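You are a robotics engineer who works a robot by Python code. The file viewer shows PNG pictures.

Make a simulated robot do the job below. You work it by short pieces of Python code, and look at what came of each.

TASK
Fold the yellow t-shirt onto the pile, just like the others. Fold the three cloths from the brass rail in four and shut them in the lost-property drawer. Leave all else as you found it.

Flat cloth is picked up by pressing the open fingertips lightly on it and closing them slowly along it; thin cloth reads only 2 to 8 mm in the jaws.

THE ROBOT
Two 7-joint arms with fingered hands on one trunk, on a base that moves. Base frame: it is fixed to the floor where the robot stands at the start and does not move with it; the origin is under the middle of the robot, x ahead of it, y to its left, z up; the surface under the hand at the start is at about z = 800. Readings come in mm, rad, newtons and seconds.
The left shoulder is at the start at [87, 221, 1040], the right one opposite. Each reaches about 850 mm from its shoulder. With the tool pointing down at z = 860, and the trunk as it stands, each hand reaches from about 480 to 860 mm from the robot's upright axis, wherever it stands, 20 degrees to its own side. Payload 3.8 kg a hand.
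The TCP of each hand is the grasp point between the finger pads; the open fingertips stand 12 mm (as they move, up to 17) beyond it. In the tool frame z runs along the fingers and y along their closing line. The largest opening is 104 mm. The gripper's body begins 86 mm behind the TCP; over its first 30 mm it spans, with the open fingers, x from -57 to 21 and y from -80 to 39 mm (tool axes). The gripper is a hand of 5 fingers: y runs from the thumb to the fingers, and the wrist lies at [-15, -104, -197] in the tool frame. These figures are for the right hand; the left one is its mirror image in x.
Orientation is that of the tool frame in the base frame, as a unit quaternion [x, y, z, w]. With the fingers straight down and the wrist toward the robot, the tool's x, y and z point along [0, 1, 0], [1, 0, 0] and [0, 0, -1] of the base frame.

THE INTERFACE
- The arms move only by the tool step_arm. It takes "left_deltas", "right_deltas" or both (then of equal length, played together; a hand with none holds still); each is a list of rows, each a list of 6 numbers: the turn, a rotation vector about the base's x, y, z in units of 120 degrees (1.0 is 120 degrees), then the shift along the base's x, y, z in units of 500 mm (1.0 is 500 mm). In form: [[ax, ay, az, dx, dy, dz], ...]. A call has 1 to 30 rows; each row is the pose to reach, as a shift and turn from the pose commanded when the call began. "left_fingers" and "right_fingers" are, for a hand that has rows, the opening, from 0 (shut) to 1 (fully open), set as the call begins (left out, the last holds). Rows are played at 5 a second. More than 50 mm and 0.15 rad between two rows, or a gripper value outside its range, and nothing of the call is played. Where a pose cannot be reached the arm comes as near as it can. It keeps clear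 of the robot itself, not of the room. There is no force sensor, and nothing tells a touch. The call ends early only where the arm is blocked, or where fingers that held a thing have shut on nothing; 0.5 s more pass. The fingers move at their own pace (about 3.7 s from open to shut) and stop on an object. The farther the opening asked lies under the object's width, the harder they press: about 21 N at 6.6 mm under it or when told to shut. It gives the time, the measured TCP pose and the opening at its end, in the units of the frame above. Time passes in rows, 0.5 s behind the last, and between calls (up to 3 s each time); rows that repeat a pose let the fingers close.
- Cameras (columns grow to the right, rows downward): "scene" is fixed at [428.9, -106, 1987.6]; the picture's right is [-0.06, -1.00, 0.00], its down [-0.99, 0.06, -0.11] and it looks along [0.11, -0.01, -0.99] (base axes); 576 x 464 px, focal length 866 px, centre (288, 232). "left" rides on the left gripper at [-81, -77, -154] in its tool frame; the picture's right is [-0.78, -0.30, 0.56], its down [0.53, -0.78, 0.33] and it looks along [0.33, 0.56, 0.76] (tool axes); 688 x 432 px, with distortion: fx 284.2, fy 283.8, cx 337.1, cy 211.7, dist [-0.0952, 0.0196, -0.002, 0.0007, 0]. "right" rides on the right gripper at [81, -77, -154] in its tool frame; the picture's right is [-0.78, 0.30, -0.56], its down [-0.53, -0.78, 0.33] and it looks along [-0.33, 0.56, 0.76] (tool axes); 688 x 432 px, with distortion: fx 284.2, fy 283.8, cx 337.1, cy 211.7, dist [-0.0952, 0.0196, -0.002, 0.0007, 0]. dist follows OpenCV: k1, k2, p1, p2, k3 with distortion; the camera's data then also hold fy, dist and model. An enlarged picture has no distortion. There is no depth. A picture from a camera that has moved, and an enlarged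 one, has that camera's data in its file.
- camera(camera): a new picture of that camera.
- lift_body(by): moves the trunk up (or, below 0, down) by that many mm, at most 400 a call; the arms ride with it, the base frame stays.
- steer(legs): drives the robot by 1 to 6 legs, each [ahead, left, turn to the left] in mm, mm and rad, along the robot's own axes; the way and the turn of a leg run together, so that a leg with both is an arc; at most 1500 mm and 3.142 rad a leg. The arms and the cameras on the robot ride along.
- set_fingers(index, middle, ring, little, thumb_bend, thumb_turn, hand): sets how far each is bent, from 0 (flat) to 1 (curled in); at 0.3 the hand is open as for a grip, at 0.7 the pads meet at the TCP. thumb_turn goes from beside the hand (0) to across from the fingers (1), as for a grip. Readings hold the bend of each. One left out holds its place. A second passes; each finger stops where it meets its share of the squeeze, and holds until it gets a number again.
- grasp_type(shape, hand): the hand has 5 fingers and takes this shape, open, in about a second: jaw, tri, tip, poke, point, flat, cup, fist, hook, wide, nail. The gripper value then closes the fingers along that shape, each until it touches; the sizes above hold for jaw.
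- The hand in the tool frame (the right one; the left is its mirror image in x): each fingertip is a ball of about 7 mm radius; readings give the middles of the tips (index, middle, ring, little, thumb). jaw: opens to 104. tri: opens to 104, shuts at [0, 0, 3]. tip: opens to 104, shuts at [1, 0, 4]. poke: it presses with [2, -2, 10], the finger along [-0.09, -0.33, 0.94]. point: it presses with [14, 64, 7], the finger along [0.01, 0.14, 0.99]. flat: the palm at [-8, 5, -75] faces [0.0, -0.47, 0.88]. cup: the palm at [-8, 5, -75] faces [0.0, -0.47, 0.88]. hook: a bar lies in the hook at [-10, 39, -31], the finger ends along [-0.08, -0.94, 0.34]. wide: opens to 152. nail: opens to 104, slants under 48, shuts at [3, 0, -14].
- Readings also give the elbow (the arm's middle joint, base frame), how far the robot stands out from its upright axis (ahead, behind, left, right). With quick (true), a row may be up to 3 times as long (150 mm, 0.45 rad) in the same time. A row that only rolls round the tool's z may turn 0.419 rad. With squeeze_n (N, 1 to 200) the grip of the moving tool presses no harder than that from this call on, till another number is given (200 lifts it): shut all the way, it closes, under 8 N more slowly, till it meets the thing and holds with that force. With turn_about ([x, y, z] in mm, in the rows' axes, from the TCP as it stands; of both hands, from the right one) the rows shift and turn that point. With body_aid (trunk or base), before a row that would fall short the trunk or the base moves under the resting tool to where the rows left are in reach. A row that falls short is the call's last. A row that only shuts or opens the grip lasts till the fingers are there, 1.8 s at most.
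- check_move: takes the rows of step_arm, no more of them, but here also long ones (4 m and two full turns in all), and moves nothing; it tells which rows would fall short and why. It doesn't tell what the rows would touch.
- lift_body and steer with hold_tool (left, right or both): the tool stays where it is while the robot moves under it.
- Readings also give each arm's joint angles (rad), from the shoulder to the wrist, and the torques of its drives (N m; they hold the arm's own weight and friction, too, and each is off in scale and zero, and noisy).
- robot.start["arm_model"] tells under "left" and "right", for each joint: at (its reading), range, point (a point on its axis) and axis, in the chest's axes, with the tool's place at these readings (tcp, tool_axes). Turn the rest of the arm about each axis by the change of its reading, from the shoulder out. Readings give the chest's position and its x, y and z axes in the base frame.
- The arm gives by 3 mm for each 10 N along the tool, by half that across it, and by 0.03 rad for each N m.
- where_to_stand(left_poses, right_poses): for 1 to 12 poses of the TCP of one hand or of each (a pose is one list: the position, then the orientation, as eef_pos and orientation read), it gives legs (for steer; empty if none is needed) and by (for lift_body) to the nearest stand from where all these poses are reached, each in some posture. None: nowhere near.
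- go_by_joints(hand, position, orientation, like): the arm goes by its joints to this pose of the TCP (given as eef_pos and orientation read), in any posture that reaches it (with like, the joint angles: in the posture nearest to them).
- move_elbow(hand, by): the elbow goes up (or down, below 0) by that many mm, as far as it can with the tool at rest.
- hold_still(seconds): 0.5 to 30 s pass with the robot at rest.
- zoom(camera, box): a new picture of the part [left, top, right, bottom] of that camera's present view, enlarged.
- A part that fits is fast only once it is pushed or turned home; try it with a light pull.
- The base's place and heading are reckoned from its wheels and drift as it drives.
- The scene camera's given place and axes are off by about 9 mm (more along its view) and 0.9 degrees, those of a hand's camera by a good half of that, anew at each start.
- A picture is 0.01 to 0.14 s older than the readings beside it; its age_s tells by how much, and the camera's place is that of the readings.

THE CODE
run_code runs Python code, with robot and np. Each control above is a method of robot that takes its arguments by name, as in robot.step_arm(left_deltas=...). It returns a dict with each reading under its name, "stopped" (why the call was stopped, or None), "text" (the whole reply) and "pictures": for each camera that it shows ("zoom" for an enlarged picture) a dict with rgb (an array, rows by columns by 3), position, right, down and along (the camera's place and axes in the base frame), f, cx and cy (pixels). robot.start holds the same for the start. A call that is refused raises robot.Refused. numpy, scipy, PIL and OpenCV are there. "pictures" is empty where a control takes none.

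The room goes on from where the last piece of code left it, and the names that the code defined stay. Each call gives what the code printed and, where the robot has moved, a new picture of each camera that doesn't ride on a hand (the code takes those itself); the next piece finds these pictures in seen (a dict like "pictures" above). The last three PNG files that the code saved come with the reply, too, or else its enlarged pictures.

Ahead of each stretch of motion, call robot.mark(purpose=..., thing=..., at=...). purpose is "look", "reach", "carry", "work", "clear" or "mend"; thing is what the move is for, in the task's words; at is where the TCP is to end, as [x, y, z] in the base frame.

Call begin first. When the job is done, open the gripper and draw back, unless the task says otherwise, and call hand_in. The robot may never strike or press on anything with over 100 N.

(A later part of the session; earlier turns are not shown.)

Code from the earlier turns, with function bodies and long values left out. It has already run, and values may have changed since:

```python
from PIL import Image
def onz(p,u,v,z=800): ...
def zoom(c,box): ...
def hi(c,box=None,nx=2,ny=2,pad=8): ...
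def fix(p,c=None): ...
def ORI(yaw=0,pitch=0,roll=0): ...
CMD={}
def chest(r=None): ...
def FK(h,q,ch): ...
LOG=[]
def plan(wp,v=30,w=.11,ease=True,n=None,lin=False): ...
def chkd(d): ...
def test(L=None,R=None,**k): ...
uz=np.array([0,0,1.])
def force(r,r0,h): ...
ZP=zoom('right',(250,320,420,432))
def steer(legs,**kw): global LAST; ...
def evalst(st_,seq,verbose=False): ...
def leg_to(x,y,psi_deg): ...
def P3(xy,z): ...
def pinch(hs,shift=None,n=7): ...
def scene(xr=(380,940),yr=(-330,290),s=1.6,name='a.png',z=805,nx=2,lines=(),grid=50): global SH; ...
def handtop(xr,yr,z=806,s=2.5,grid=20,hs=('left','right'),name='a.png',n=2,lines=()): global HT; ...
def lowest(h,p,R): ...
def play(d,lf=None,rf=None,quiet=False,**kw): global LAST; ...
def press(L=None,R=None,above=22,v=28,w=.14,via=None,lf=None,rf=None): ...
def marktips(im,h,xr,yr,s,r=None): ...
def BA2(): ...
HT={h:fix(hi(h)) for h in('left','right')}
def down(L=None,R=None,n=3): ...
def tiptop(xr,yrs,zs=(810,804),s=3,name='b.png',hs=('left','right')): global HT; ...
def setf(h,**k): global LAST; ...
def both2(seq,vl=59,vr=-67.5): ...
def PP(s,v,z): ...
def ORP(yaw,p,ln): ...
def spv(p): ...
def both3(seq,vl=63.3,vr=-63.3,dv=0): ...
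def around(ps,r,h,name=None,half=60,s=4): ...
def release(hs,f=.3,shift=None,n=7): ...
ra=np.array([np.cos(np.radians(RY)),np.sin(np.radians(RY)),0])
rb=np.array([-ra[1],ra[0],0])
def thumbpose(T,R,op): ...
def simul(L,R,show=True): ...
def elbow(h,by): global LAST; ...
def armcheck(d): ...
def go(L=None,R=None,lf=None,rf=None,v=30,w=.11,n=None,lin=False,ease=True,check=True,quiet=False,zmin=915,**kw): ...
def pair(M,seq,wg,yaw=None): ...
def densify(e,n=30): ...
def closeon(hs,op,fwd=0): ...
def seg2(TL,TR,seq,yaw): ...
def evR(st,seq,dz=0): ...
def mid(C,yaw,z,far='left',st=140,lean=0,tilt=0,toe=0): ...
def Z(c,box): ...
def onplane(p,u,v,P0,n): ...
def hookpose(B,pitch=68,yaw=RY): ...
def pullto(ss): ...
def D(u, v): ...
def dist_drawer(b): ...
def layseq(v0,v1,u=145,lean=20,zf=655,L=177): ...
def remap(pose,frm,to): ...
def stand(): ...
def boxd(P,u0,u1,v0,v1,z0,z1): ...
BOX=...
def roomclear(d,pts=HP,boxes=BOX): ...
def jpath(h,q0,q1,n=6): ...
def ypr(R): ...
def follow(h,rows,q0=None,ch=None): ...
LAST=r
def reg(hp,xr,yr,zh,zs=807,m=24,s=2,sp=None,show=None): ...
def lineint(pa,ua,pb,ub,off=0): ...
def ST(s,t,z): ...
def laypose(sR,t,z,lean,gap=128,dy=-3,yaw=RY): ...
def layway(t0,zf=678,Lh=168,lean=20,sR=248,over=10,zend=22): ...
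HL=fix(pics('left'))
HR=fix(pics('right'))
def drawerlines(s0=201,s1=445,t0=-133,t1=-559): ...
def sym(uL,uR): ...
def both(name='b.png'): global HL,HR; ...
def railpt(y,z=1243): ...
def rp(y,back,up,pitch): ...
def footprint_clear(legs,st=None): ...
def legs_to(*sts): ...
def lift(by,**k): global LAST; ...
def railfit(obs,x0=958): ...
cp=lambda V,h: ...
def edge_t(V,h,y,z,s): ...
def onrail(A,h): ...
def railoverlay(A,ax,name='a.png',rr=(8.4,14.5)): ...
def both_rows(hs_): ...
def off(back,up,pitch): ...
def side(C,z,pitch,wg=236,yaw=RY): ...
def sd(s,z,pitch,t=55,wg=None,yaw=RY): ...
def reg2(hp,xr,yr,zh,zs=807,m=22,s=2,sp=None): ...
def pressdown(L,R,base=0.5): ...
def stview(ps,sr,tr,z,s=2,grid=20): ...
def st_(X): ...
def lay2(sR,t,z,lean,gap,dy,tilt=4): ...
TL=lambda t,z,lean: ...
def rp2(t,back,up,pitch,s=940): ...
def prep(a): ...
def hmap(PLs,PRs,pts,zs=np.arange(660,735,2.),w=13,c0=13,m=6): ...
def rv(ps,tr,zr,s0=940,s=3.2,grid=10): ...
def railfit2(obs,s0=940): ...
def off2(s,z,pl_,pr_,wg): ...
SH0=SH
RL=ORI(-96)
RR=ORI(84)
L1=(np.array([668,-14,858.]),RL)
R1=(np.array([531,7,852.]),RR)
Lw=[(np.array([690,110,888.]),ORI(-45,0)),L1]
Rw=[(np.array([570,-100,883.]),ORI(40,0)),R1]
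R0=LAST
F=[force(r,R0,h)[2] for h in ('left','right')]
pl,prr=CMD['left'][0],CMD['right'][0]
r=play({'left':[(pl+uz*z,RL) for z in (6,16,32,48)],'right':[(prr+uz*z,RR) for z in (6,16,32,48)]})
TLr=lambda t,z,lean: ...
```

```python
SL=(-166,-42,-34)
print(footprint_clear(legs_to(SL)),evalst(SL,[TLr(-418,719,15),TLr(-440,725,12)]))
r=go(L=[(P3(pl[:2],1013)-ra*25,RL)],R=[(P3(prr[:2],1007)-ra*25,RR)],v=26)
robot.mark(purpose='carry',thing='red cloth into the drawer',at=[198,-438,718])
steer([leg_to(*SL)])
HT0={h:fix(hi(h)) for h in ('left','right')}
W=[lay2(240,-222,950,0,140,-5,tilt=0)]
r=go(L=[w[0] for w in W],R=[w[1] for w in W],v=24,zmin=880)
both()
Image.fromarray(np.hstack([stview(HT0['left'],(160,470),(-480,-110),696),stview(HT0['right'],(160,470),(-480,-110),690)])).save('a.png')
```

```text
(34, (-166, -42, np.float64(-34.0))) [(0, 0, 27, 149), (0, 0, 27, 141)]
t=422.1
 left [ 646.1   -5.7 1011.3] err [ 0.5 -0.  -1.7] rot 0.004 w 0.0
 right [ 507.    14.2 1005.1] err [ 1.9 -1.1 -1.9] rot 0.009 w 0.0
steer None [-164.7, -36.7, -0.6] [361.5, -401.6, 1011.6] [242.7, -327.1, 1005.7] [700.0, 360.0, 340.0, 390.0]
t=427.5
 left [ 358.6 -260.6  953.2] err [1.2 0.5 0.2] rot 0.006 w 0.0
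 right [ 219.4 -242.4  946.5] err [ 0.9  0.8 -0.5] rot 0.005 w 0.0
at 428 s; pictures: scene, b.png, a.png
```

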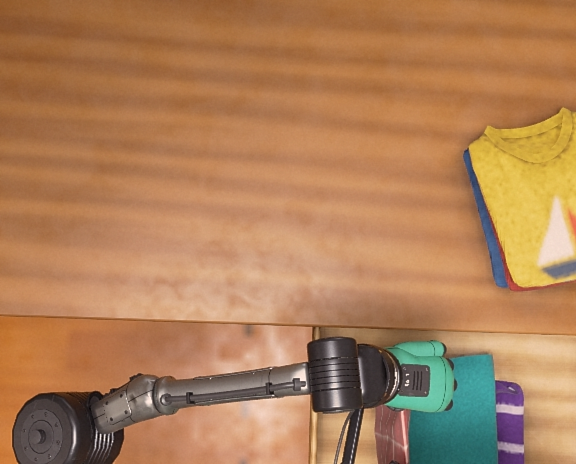

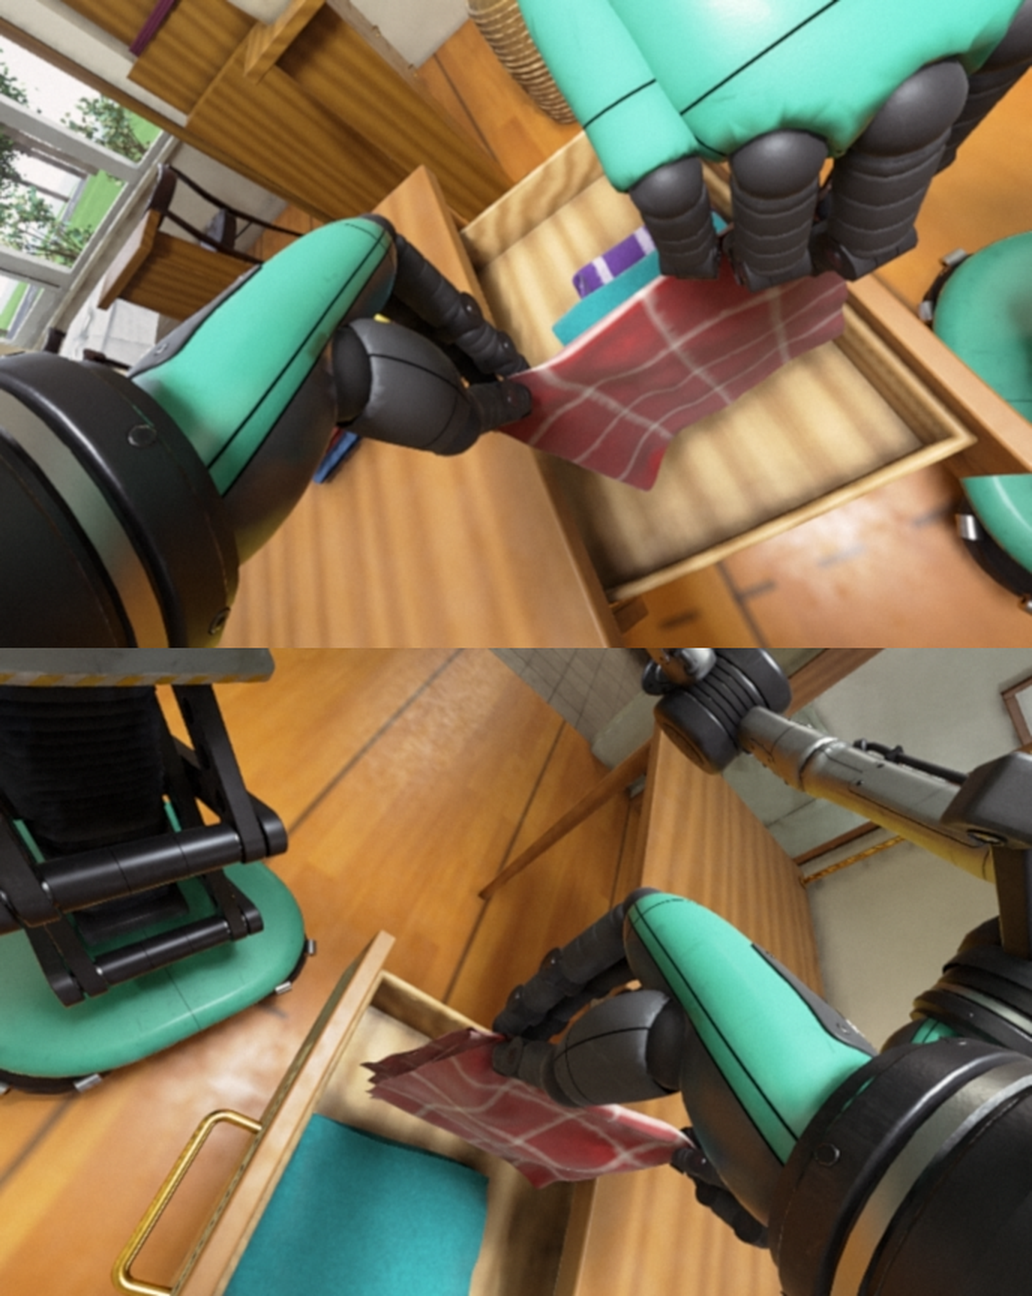

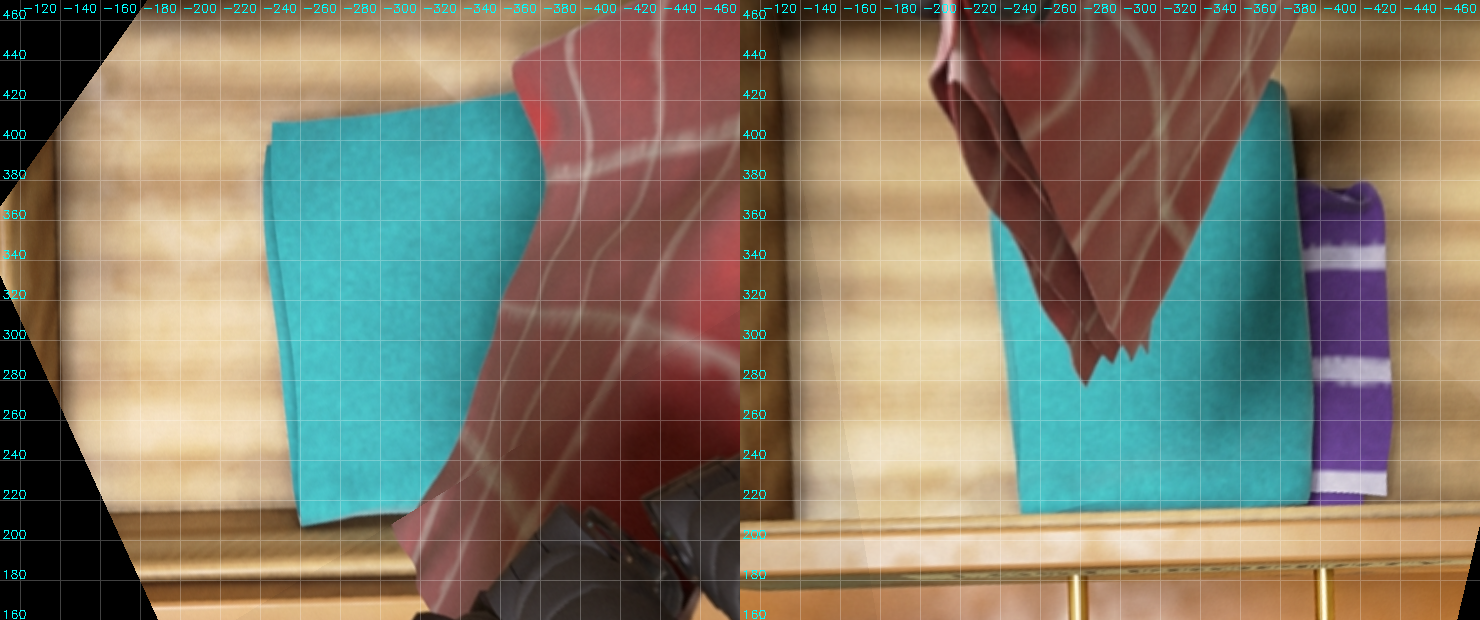

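```python
for nm,p,u,v,z in [('R inner top',HR,384,980-648,741),('L inner top',HL,955,438,747),('L table edge',HL,605,600,803),('L table edge2',HL,455,230,803),('R table edge',HR,600,1200-648,797),('R near corner',HR,364,1063-648,770),('R near corner2',HR,371,1092-648,770),('R far corner',HR,540,1188-648,772),('L far corner',HL,648,490,778)]:
    print(nm,st_(onz(p,u/1.5,v/1.5,z)))
TLr=lambda t,z,lean:lay2(240,t,z,lean,140,-5)
W=[TLr(-205,900,8),TLr(-200,866,15),TLr(-232,858,18),TLr(-275,848,20),TLr(-345,790,19),TLr(-395,742,17),TLr(-412,721,15)]
test(L=[w[0] for w in W+[TLr(-434,728,12)]],R=[w[1] for w in W+[TLr(-434,728,12)]]);simul([w[0] for w in W],[w[1] for w in W])
```

```text
R inner top (203, -130, 741)
L inner top (207, -134, 747)
L table edge (440, -129, 803)
L table edge2 (451, -502, 803)
R table edge (457, -235, 797)
R near corner (217, -213, 770)
R near corner2 (232, -230, 770)
R far corner (408, -242, 772)
L far corner (389, -183, 778)
14 rows: every row is in reach
ik [0. 0.] clear [ 27. 153.] min z elbow/wrist [964. 942. 880. 882.] elbows [246. -88. 964.] [-114. -492.  882.]
at 428 s; pictures: scene
```

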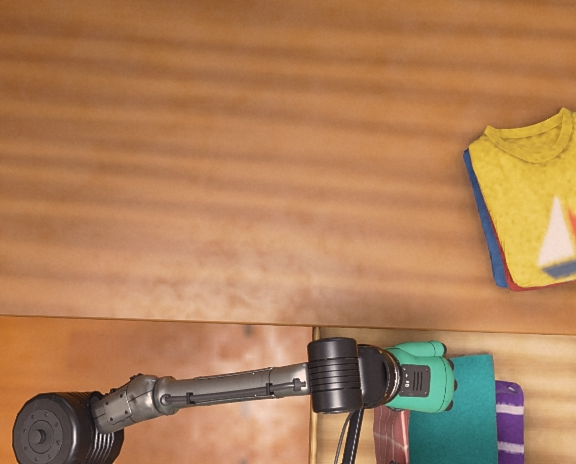

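```python
TLr=lambda t,z,lean:lay2(243,t,z,lean,140,-5)
W=[TLr(-205,900,8),TLr(-200,866,15),TLr(-232,858,18),TLr(-275,848,20),TLr(-345,790,19),TLr(-395,742,17),TLr(-412,722,15)]
r=go(L=[w[0] for w in W],R=[w[1] for w in W],v=19,zmin=850)
both()
scene(xr=(220,460),yr=(-540,-170),s=3,z=700,grid=20,nx=3)
```

```text
t=432.4
 left [ 343.6 -450.   724.8] err [ 0.8  0.6 -0.2] rot 0.003 w 0.0
 right [ 205.  -431.8  719. ] err [1.1 0.9 0. ] rot 0.004 w 0.0
at 432 s; pictures: scene, b.png, a.png
```

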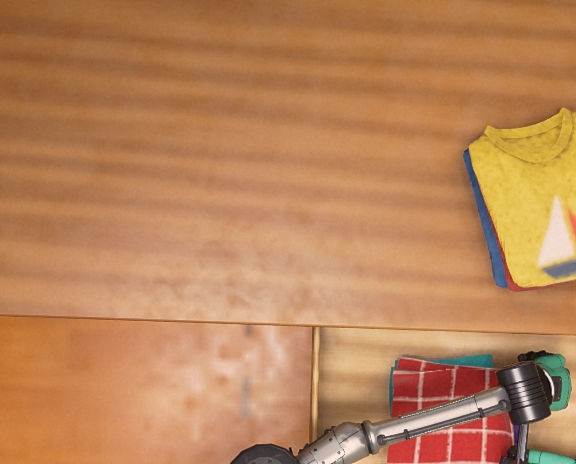

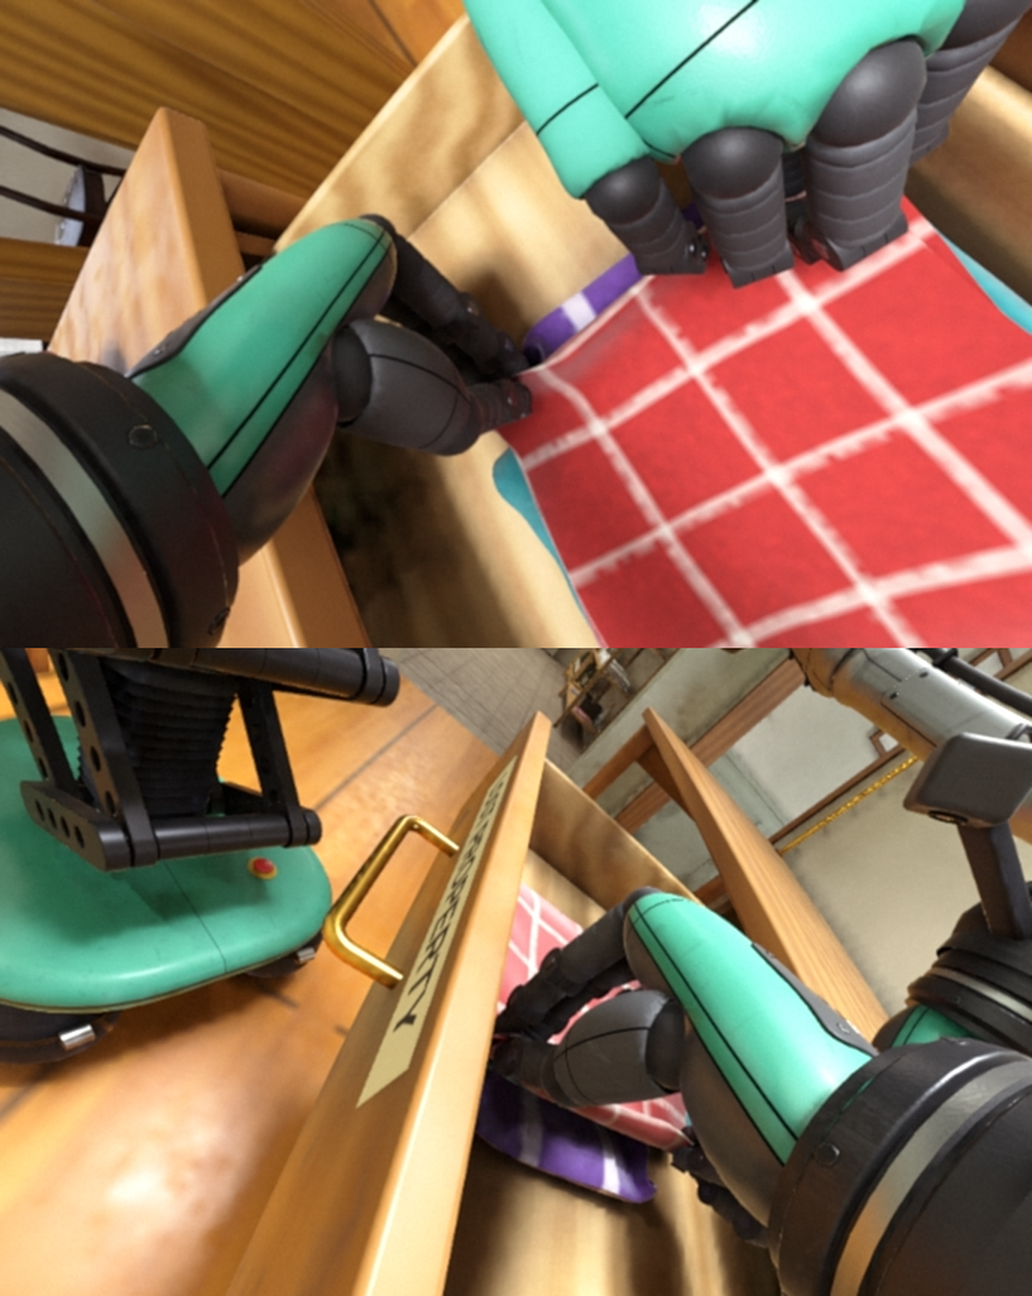

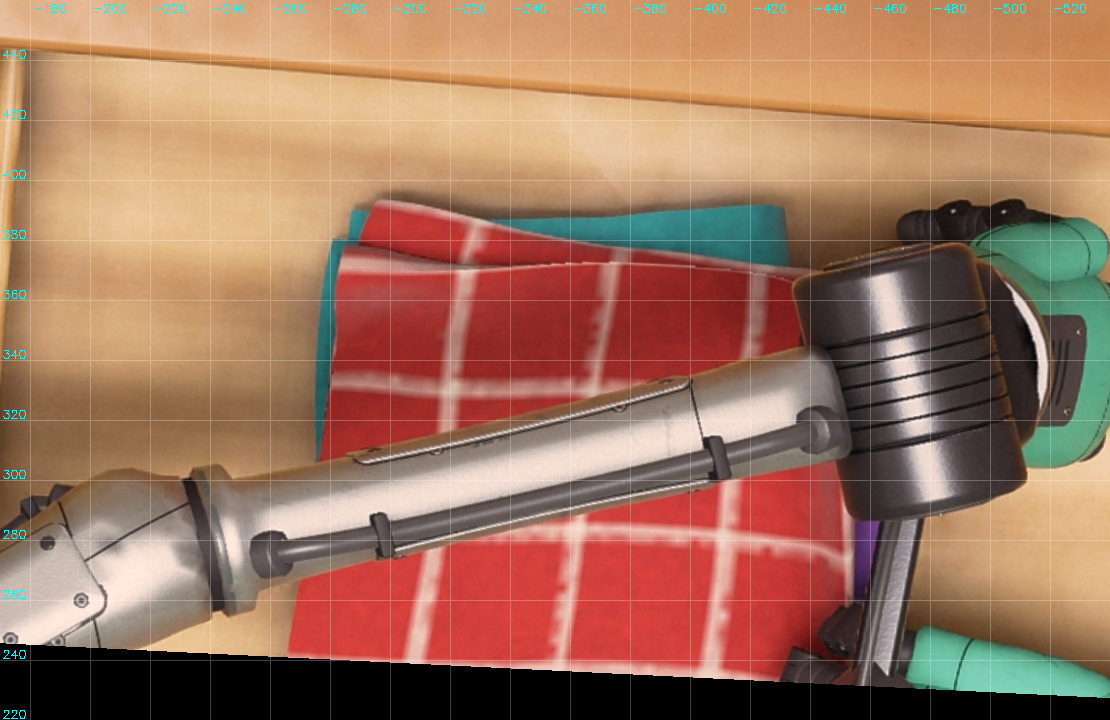

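```python
r=go(L=[TLr(-418,711,15)[0]],R=[TLr(-418,711,15)[1]],n=2,zmin=850)
robot.mark(purpose='clear',thing='red cloth',at=[202,-458,775])
rows=[TLr(-418-13*min(1,i/6),710,15) for i in range(1,8)]
r=play({'left':[a[0] for a in rows],'right':[a[1] for a in rows]},lf=.32,rf=.32)
W=[TLr(-438,722,12),TLr(-438,778,4)]
r=go(L=[w[0] for w in W],R=[w[1] for w in W],n=5,zmin=850)
both()
```

```text
t=433.4
 left [ 343.  -456.3  714.6] err [0.7 0.3 0.6] rot 0.003 w 0.0
 right [ 204.1 -437.6  707.8] err [ 0.7  1.1 -0.2] rot 0.004 w 0.0
t=435.0
 left [ 342.3 -469.2  713.6] err [1.2 0.3 0.6] rot 0.001 w 33.2
 right [ 202.5 -450.5  706.5] err [ 0.4  1.1 -0.5] rot 0.004 w 31.5
t=437.0
 left [ 340.7 -476.4  781.3] err [0.3 0.1 0.3] rot 0.006 w 33.1
 right [ 201.8 -457.9  774.5] err [ 0.3  0.7 -0.5] rot 0.003 w 31.5
at 437 s; pictures: scene, b.png
```

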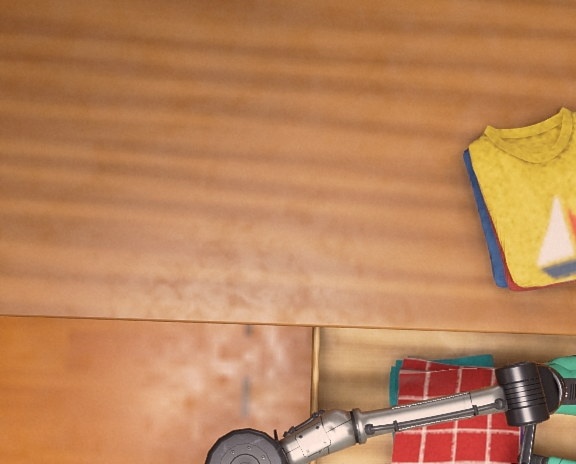

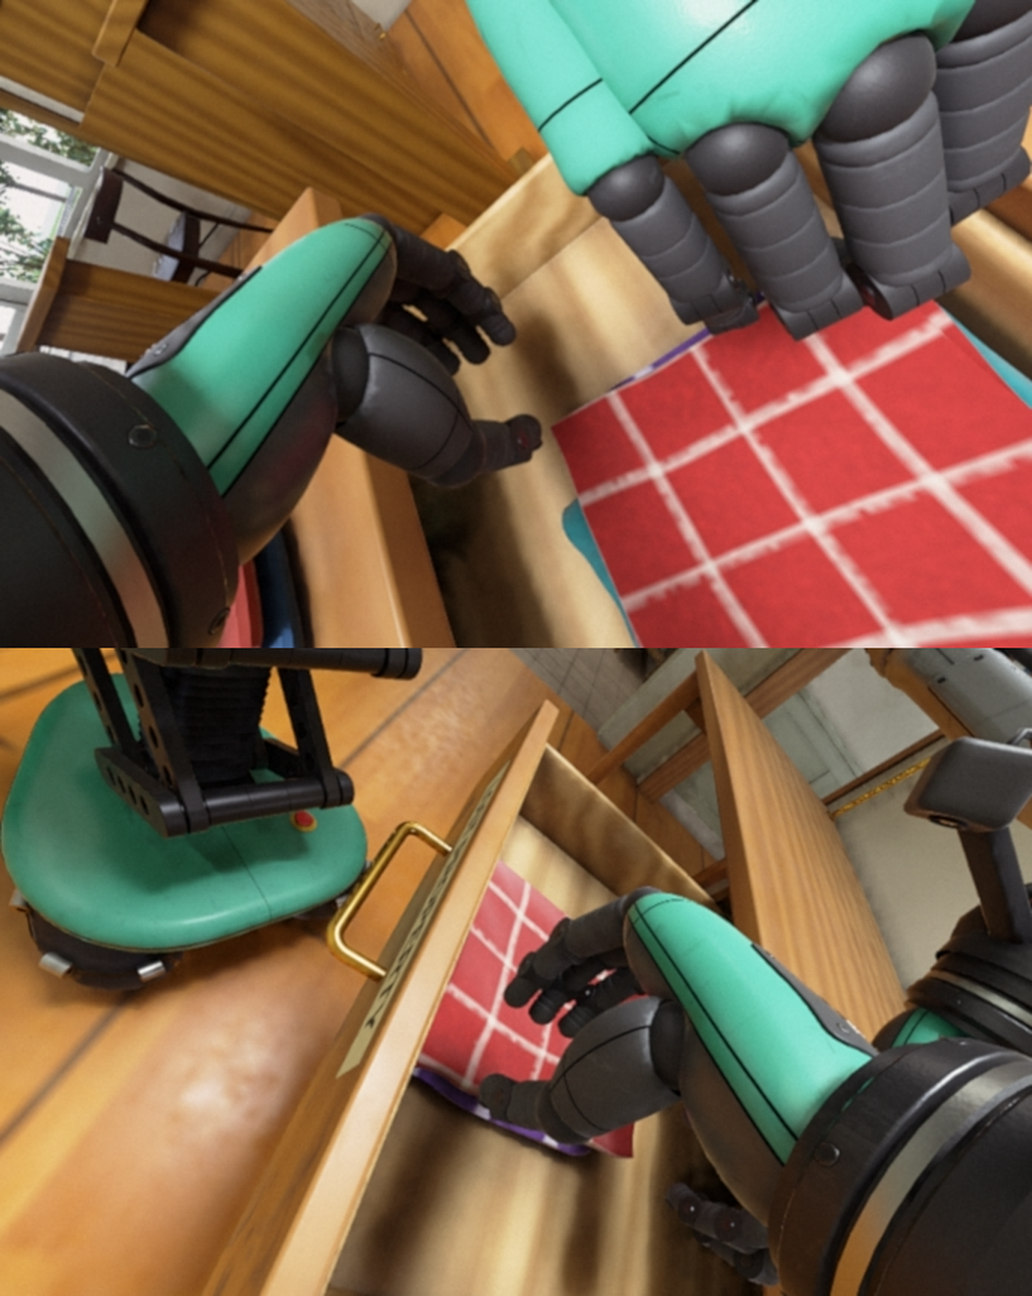

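```python
YP=-4.5;PP=52
def pushp(s,t=-452,z=672): return (ST(s,t,z),ORI(YP,PP))
r0=(ST(236,-440,835),ORI(80,2))
out=[]
for a in [(170,-480,850,50,18,0),(160,-490,850,45,15,-10),(170,-500,845,50,20,-15),(150,-480,850,55,10,-10)]:
  for b in [(105,-490,815,15,38,0),(100,-500,810,15,35,-12),(110,-500,805,20,38,-18),(100,-485,815,25,30,-10)]:
    Rw=[r0]+[(ST(*k[:3]),ORI(*k[3:])) for k in (a,b)]+[pushp(128,z=700),pushp(138)]
    d=plan({'right':Rw+[pushp(455)]});E,m,Q=follow('right',d['right'])
    dd=plan({'right':Rw});rc=roomclear({'right':dd['right'][2:]},boxes={'front':(254+10,284+12,-240,240,645,770),'rwall':BOX['rwall']})['right']
    out.append((round(E),round(float(m.min()),2),len(dd['right']),rc,a,b,Rw,Q[-1].round(2)))
out.sort(key=lambda a:(a[0],-a[1]))
for o in out[:4]:
    print(o[:6],o[7]);test(R=o[6]+[pushp(455)])
```

```text
(0, 0.22, 21, {'front': (-13, 18, 5), 'rwall': (77, 18, 2)}, (170, -480, 850, 50, 18, 0), (105, -490, 815, 15, 38, 0)) [ 0.69 -0.01 -0.14  1.01  1.91 -0.41 -1.9 ]
31 rows: every row is in reach
(0, 0.22, 22, {'front': (-13, 19, 5), 'rwall': (77, 19, 2)}, (170, -480, 850, 50, 18, 0), (110, -500, 805, 20, 38, -18)) [ 0.69 -0.02 -0.13  1.01  1.9  -0.41 -1.9 ]
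32 rows: every row is in reach
(0, 0.22, 21, {'front': (-13, 18, 5), 'rwall': (77, 18, 2)}, (170, -480, 850, 50, 18, 0), (100, -485, 815, 25, 30, -10)) [ 0.68 -0.03 -0.12  1.01  1.88 -0.42 -1.89]
31 rows: every row is in reach
(0, 0.22, 21, {'front': (-13, 18, 5), 'rwall': (77, 18, 2)}, (160, -490, 850, 45, 15, -10), (105, -490, 815, 15, 38, 0)) [ 0.68 -0.03 -0.11  1.01  1.87 -0.42 -1.89]
32 rows: every row is in reach
at 437 s; pictures: scene
```

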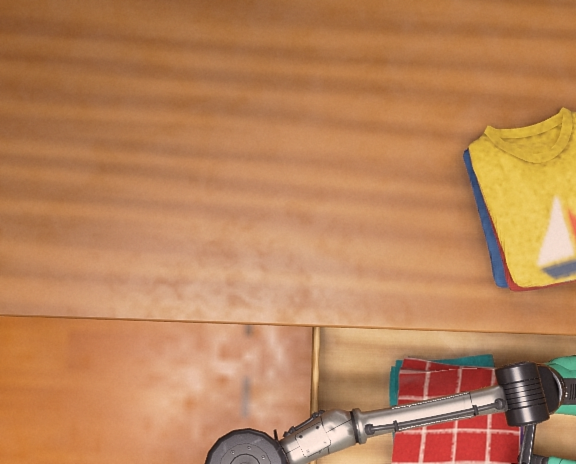

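```python
Rw=[r0,(ST(170,-480,855),ORI(50,18)),(ST(100,-488,815),ORI(15,38)),pushp(108,z=720),pushp(118,z=678)]
Lw=[lay2(236,-425,845,0,140,-5)[0],(ST(385,-340,895),ORI(-85,5)),(ST(392,-230,925),ORI(-68,12)),(ST(395,-130,940),ORI(-52,18)),(ST(395,-90,945),ORI(-45,20))]
test(L=Lw,R=Rw);simul(Lw,Rw)
d=plan({'right':Rw+[pushp(455)]});E,m,Q=follow('right',d['right']);print([FK('right',q,chest())[2][3].round() for q in Q[::4]])
robot.mark(purpose='reach',thing='lost-property drawer front',at=[float(v) for v in pushp(175)[0].round()])
r=go(L=Lw,R=Rw,w=.13,zmin=0)
print(r['right_joint angles'],r['right_elbow'])
both()
scene(xr=(220,460),yr=(-540,-170),s=3,z=705,grid=20,nx=3)
```

```text
21 rows: every row is in reach
ik [0. 0.] clear [ 27. 129.] min z elbow/wrist [ 995. 1000.  798.  717.] elbows [ 218.  322. 1049.] [-378. -241.  798.]
[array([-114., -513.,  917.]), array([-173., -532.,  921.]), array([-300., -528.,  932.]), array([-411., -451.,  916.]), array([-429., -317.,  845.]), array([-372., -248.,  794.]), array([-321., -288.,  769.]), array([-205., -333.,  757.])]
t=441.4
 left [ 384.6 -125.6  944.8] err [-0.4  0.5 -0.2] rot 0.006 w 33.1
 right [  76.7 -459.8  677.5] err [ 1.   1.2 -0.5] rot 0.004 w 31.5
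[-0.367, 0.188, 0.243, 2.005, 2.047, -0.67, -1.808] [-373.9, -236.9, 797.0]
at 441 s; pictures: scene, b.png, a.png
```

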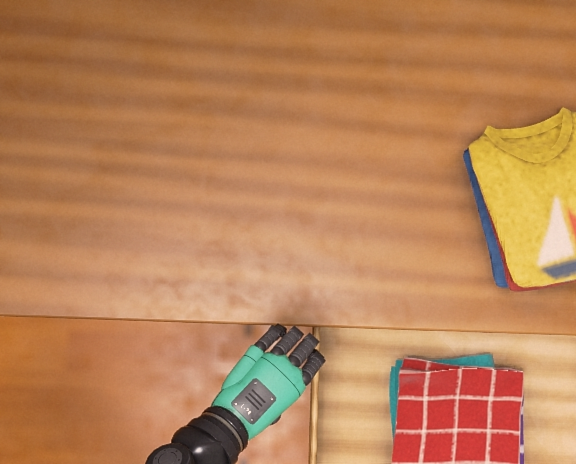

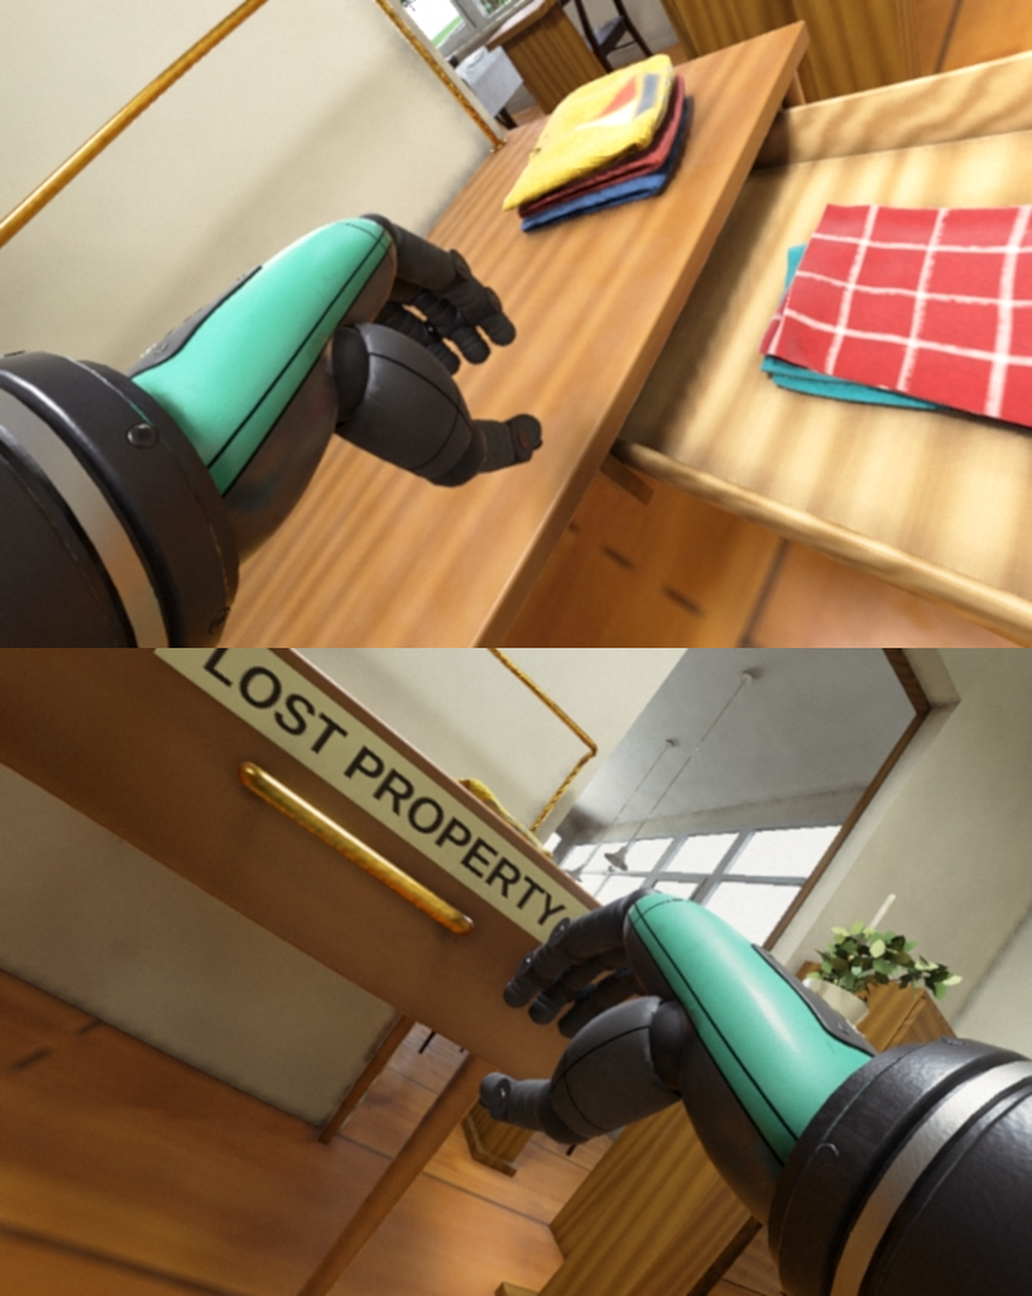

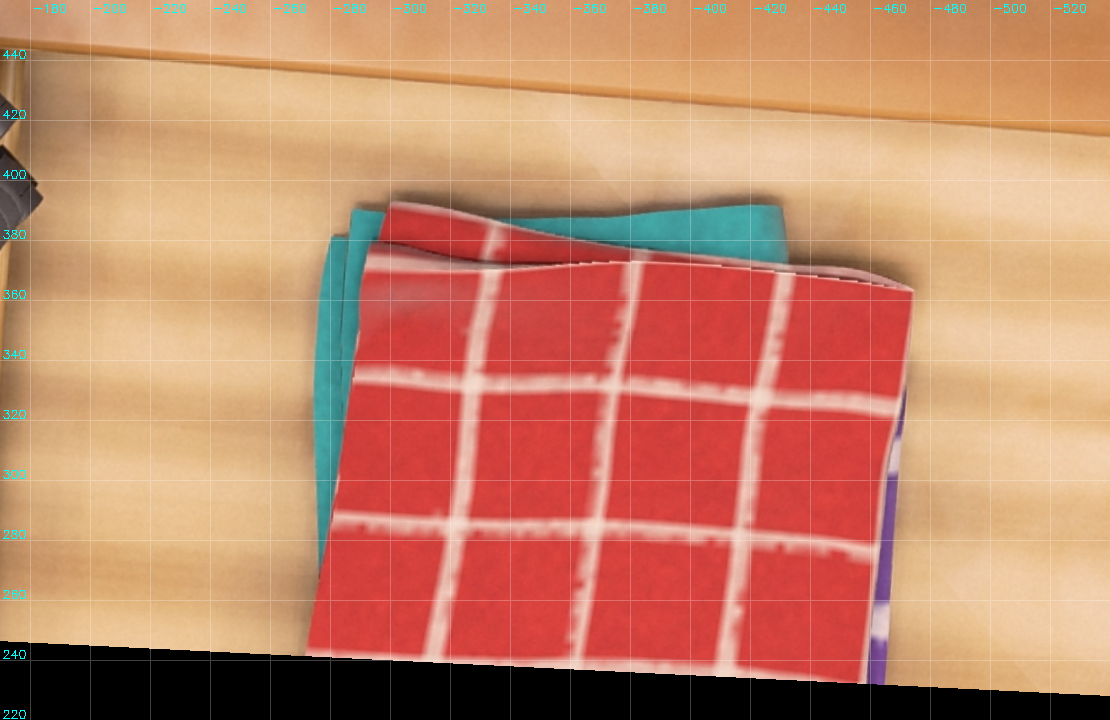

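```python
z=Z('left',(490,200,688,320));Image.fromarray(z['rgb']).resize((1376,866),Image.LANCZOS).save('a.png')
ZR=Z('right',(90,0,400,230));Image.fromarray(ZR['rgb']).resize((1376,866),Image.LANCZOS).save('b.png')
print(st_(ZR['position']))
```

```text
(-55, -366, 710)
at 441 s; pictures: a.png, b.png
```

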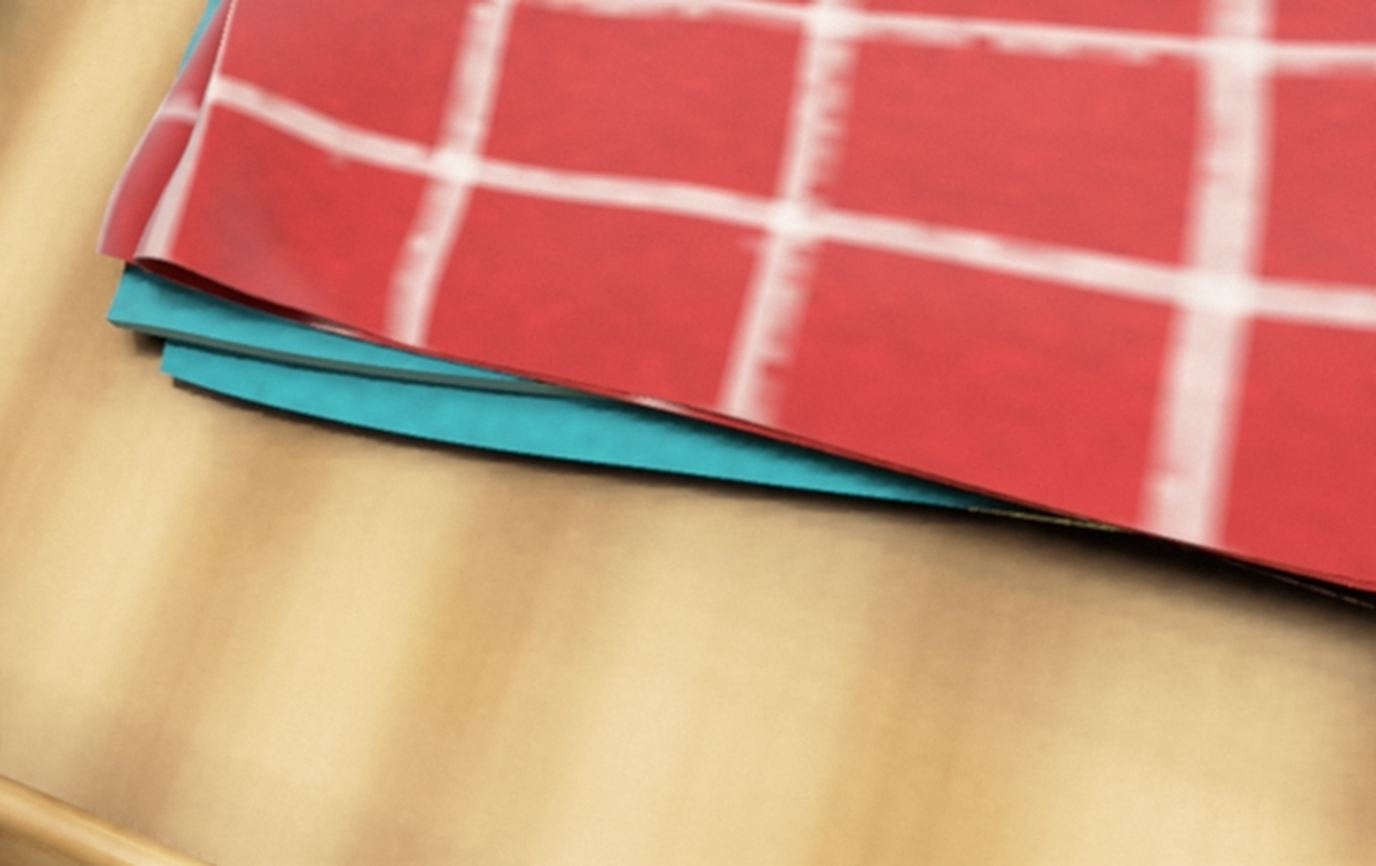

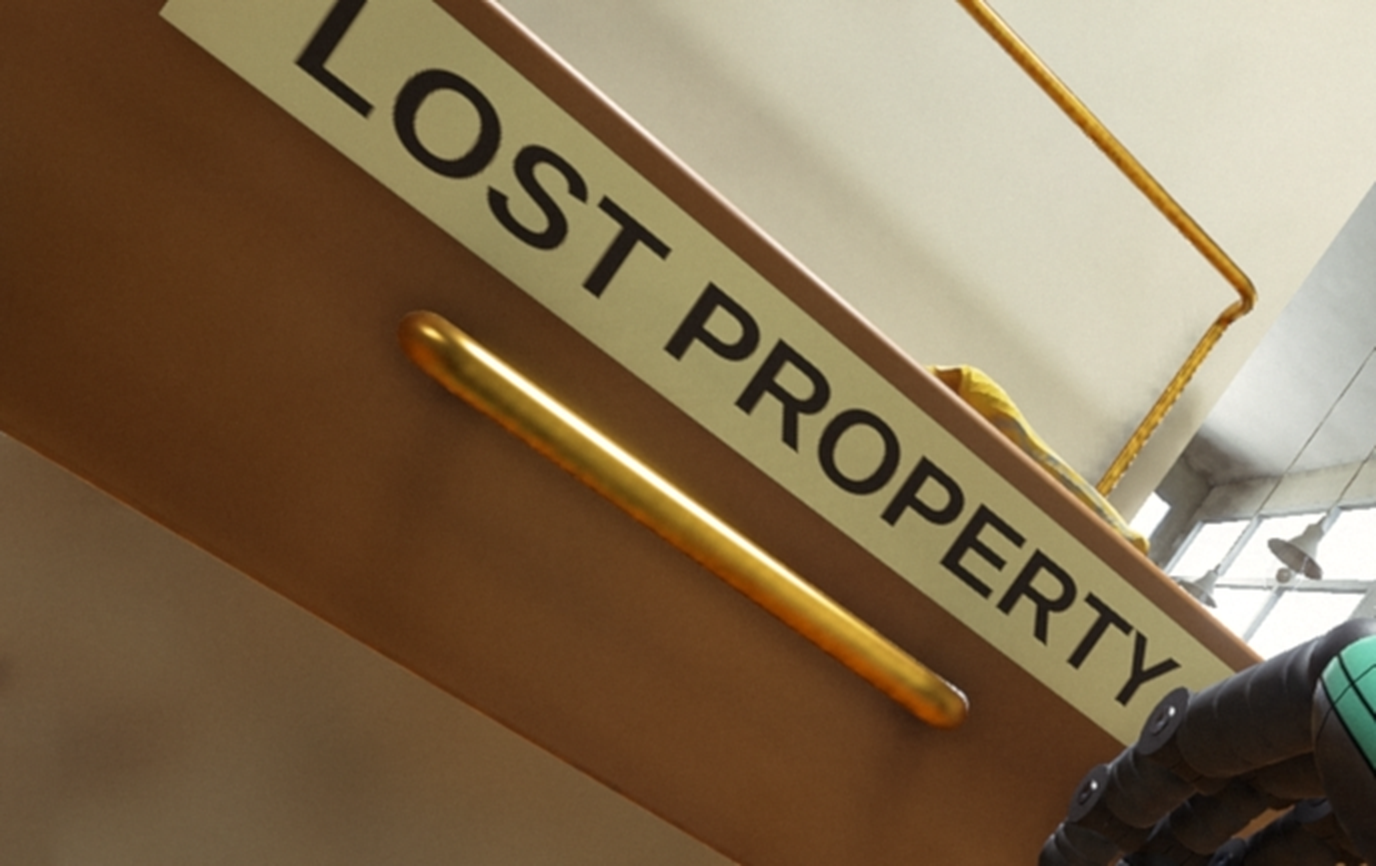

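```python
for s_ in (140,145,150): 
    a=onplane(ZR,402/2,322/2,ra*s_,ra);b=onplane(ZR,968/2,712/2,ra*s_,ra);print(s_,st_(a),st_(b),np.linalg.norm(a-b).round(1))
print('label BL',st_(onplane(ZR,80,6.5,ra*180,ra)))
ZS0=zoom('scene',(400,300,520,390))
robot.mark(purpose='work',thing='push the lost-property drawer shut',at=[float(v) for v in pushp(455)[0].round()])
r=robot.grasp_type(shape='fist',hand='right');LAST=r;LOG.append(r['text']);print(r['right_fingertips'])
R0=r
ap=np.array([np.cos(np.radians(YP)),np.sin(np.radians(YP)),0]);P0p=ST(118,-455,676)
def pp(d_): return (P0p+ap*d_,ORI(YP,PP))
ds=[12,28,42,53,63,74,88,106,128,152,176,200,224,248,270,290,305,314,318]
print(chkd({'right':[pp(x) for x in ds+[345]]}))
```

```text
140 (140, -291, 710) (140, -408, 710) 116.7
145 (145, -289, 709) (145, -409, 710) 119.7
150 (150, -287, 709) (150, -410, 710) 122.7
label BL (180, -220, 730)
[[6.4, -5.6, -57.2], [-9.0, -8.4, -51.6], [-25.3, -8.7, -59.6], [-37.0, -10.8, -60.8], [20.2, 20.2, -19.8]]
every row is in reach
at 443 s; pictures: scene, 1433_zoom.png
```

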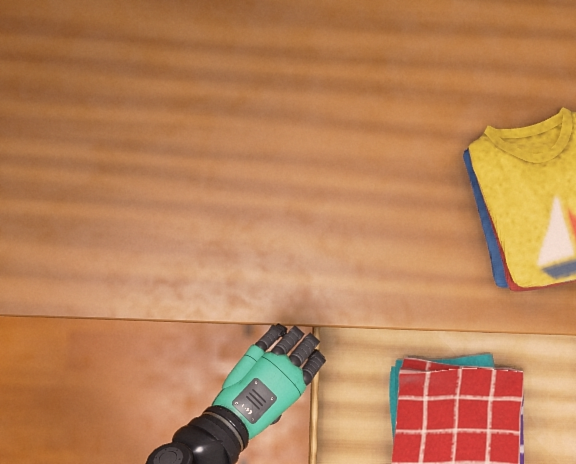

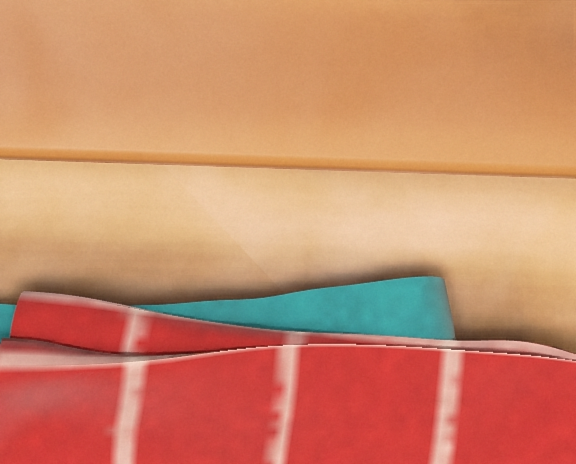

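```python
ds=[12,28,42,53,63,74,88,106,128,152,176,200,224,248,272,294,312,324,329]
r=play({'right':[pp(x) for x in ds]})
print(force(r,R0,'right').round(),r['right_fingertips'])
ZS=Z('scene',(400,300,520,390));Image.fromarray(ZS['rgb']).save('a.png')
```

```text
t=447.3
 right [ 399.6 -486.2  675.8] err [-3.9  3.6 -0.2] rot 0.016 w 96.0
[-62.  19.   6.] [[6.0, -4.8, -57.7], [-8.5, -6.3, -58.1], [-24.8, -9.3, -63.3], [-37.1, -10.3, -67.0], [19.7, 18.0, -20.4]]
at 447 s; pictures: scene, a.png
```

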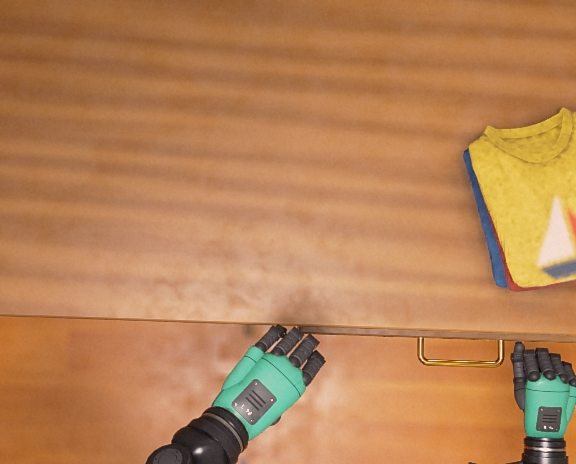

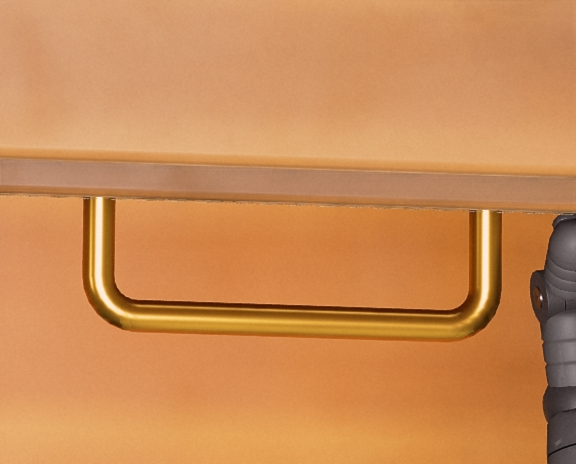

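```python
print((onz(ZS,290,277,705)-onz(ZS,290,322,705))@ra)
R1_=LAST
r=play({'right':[pp(x) for x in (335,340,344,346.5)]})
print('extra force',force(r,R1_,'right').round())
ZS=Z('scene',(400,300,520,390));Image.fromarray(ZS['rgb']).save('a.png')
```

```text
13.684016667909075
t=448.6
 right [ 413.6 -489.1  675.5] err [-7.3  2.  -0.5] rot 0.018 w 96.0
extra force [-4. -1. -2.]
at 449 s; pictures: scene, a.png
```

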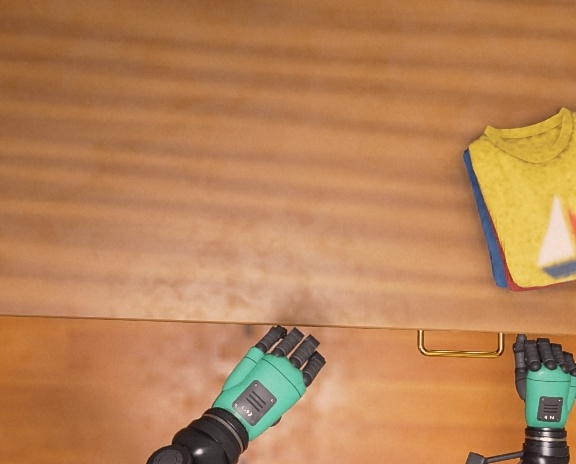

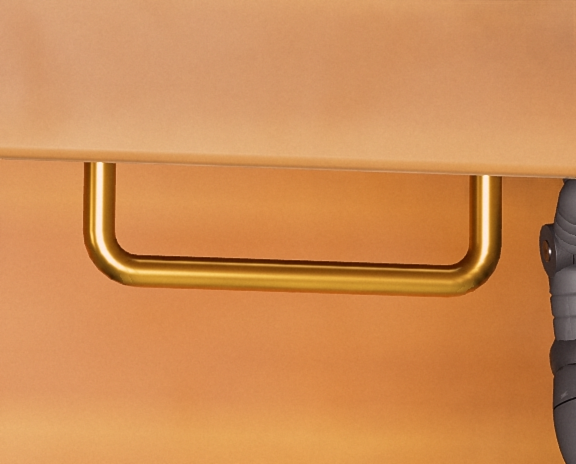

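```python
Rw=[pp(320),(pp(190)[0]+uz*45,ORI(YP-4,46))]
Lw=[(CMD['left'][0]-ra*15+uz*5,CMD['left'][1]),(CMD['left'][0]-ra*70+rb*25+uz*15,ORI(-42,22))]
test(L=Lw,R=Rw)
robot.mark(purpose='clear',thing='lost-property drawer',at=[float(v) for v in Rw[-1][0].round()])
r=go(L=Lw,R=Rw,lf=1,zmin=0,v=20)
r=robot.grasp_type(shape='jaw',hand='right');LAST=r;LOG.append(r['text'])
print(r['left_gripper_width'],r['right_gripper_width'],r['left_eef_pos'],r['right_eef_pos'])
both()
ZS=Z('scene',(400,300,520,390));ZP=Z('scene',(436,90,576,310))
Image.fromarray(np.hstack([ZS['rgb'],ZP['rgb']])).save('a.png')
```

```text
7 rows: left hand would fall short: row 3, 4, 5, 6, 7 (row 3: joint 4 at its end (1 is at the shoulder); short by 14.0 mm and 0.017 rad; the last pose is in reach with the trunk moved by 150.0 mm; with body_aid the robot looks for a place from which the rows are in reach)
NOT MOVED: left hand would fall short: row 4, 5, 6, 7, 8, 9, 10 (row 4: joint 4 at its end (1 is at the shoulder); short by 11.0 mm and 0.017 rad; the last pose is in reach with the trunk moved by 150.0 mm; with body_aid the robot looks for a place from which the rows are in reach)
Traceback (most recent call last):
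  File "code209", line 5, in <module>
    r=go(L=Lw,R=Rw,lf=1,zmin=0,v=20)
  File "code92", line 23, in go
    if 'every row' not in t: print('NOT MOVED:',t);raise RuntimeError('unreachable')
                                                   ^^^^^^^^^^^^^^^^^^^^^^^^^^^^^^^^^
RuntimeError: unreachable
at 449 s; pictures: scene
```

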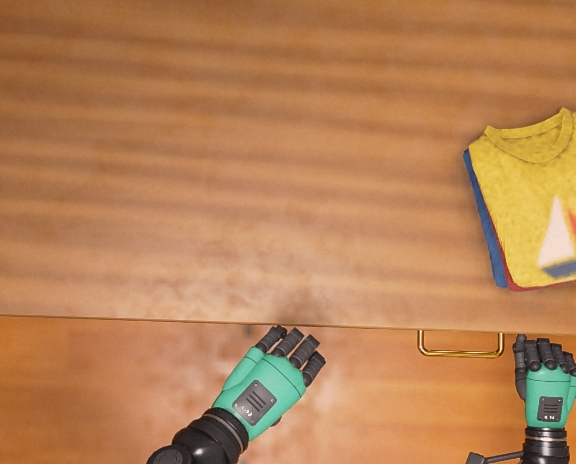

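```python
robot.mark(purpose='clear',thing='lost-property drawer',at=[float(v) for v in Rw[-1][0].round()])
r=go(L=[CMD['left']]*2,R=Rw,lf=1,zmin=0,v=20)
r=robot.grasp_type(shape='jaw',hand='right');LAST=r;LOG.append(r['text'])
print(r['left_gripper_width'],r['right_gripper_width'],r['left_eef_pos'],r['right_eef_pos'])
both()
ZS=Z('scene',(400,300,520,390));ZP=Z('scene',(436,90,576,310))
Image.fromarray(np.hstack([ZS['rgb'],ZP['rgb']])).save('a.png')
```

```text
t=451.0
 left [ 384.9 -126.2  944.7] err [-0.1 -0.1 -0.3] rot 0.004 w 98.1
 right [ 264.9 -477.3  720.3] err [ 0.   1.6 -0.7] rot 0.008 w 96.0
98.1 96.6 [385.1, -126.3, 944.6] [265.6, -477.3, 720.3]
at 453 s; pictures: scene, b.png, a.png
```

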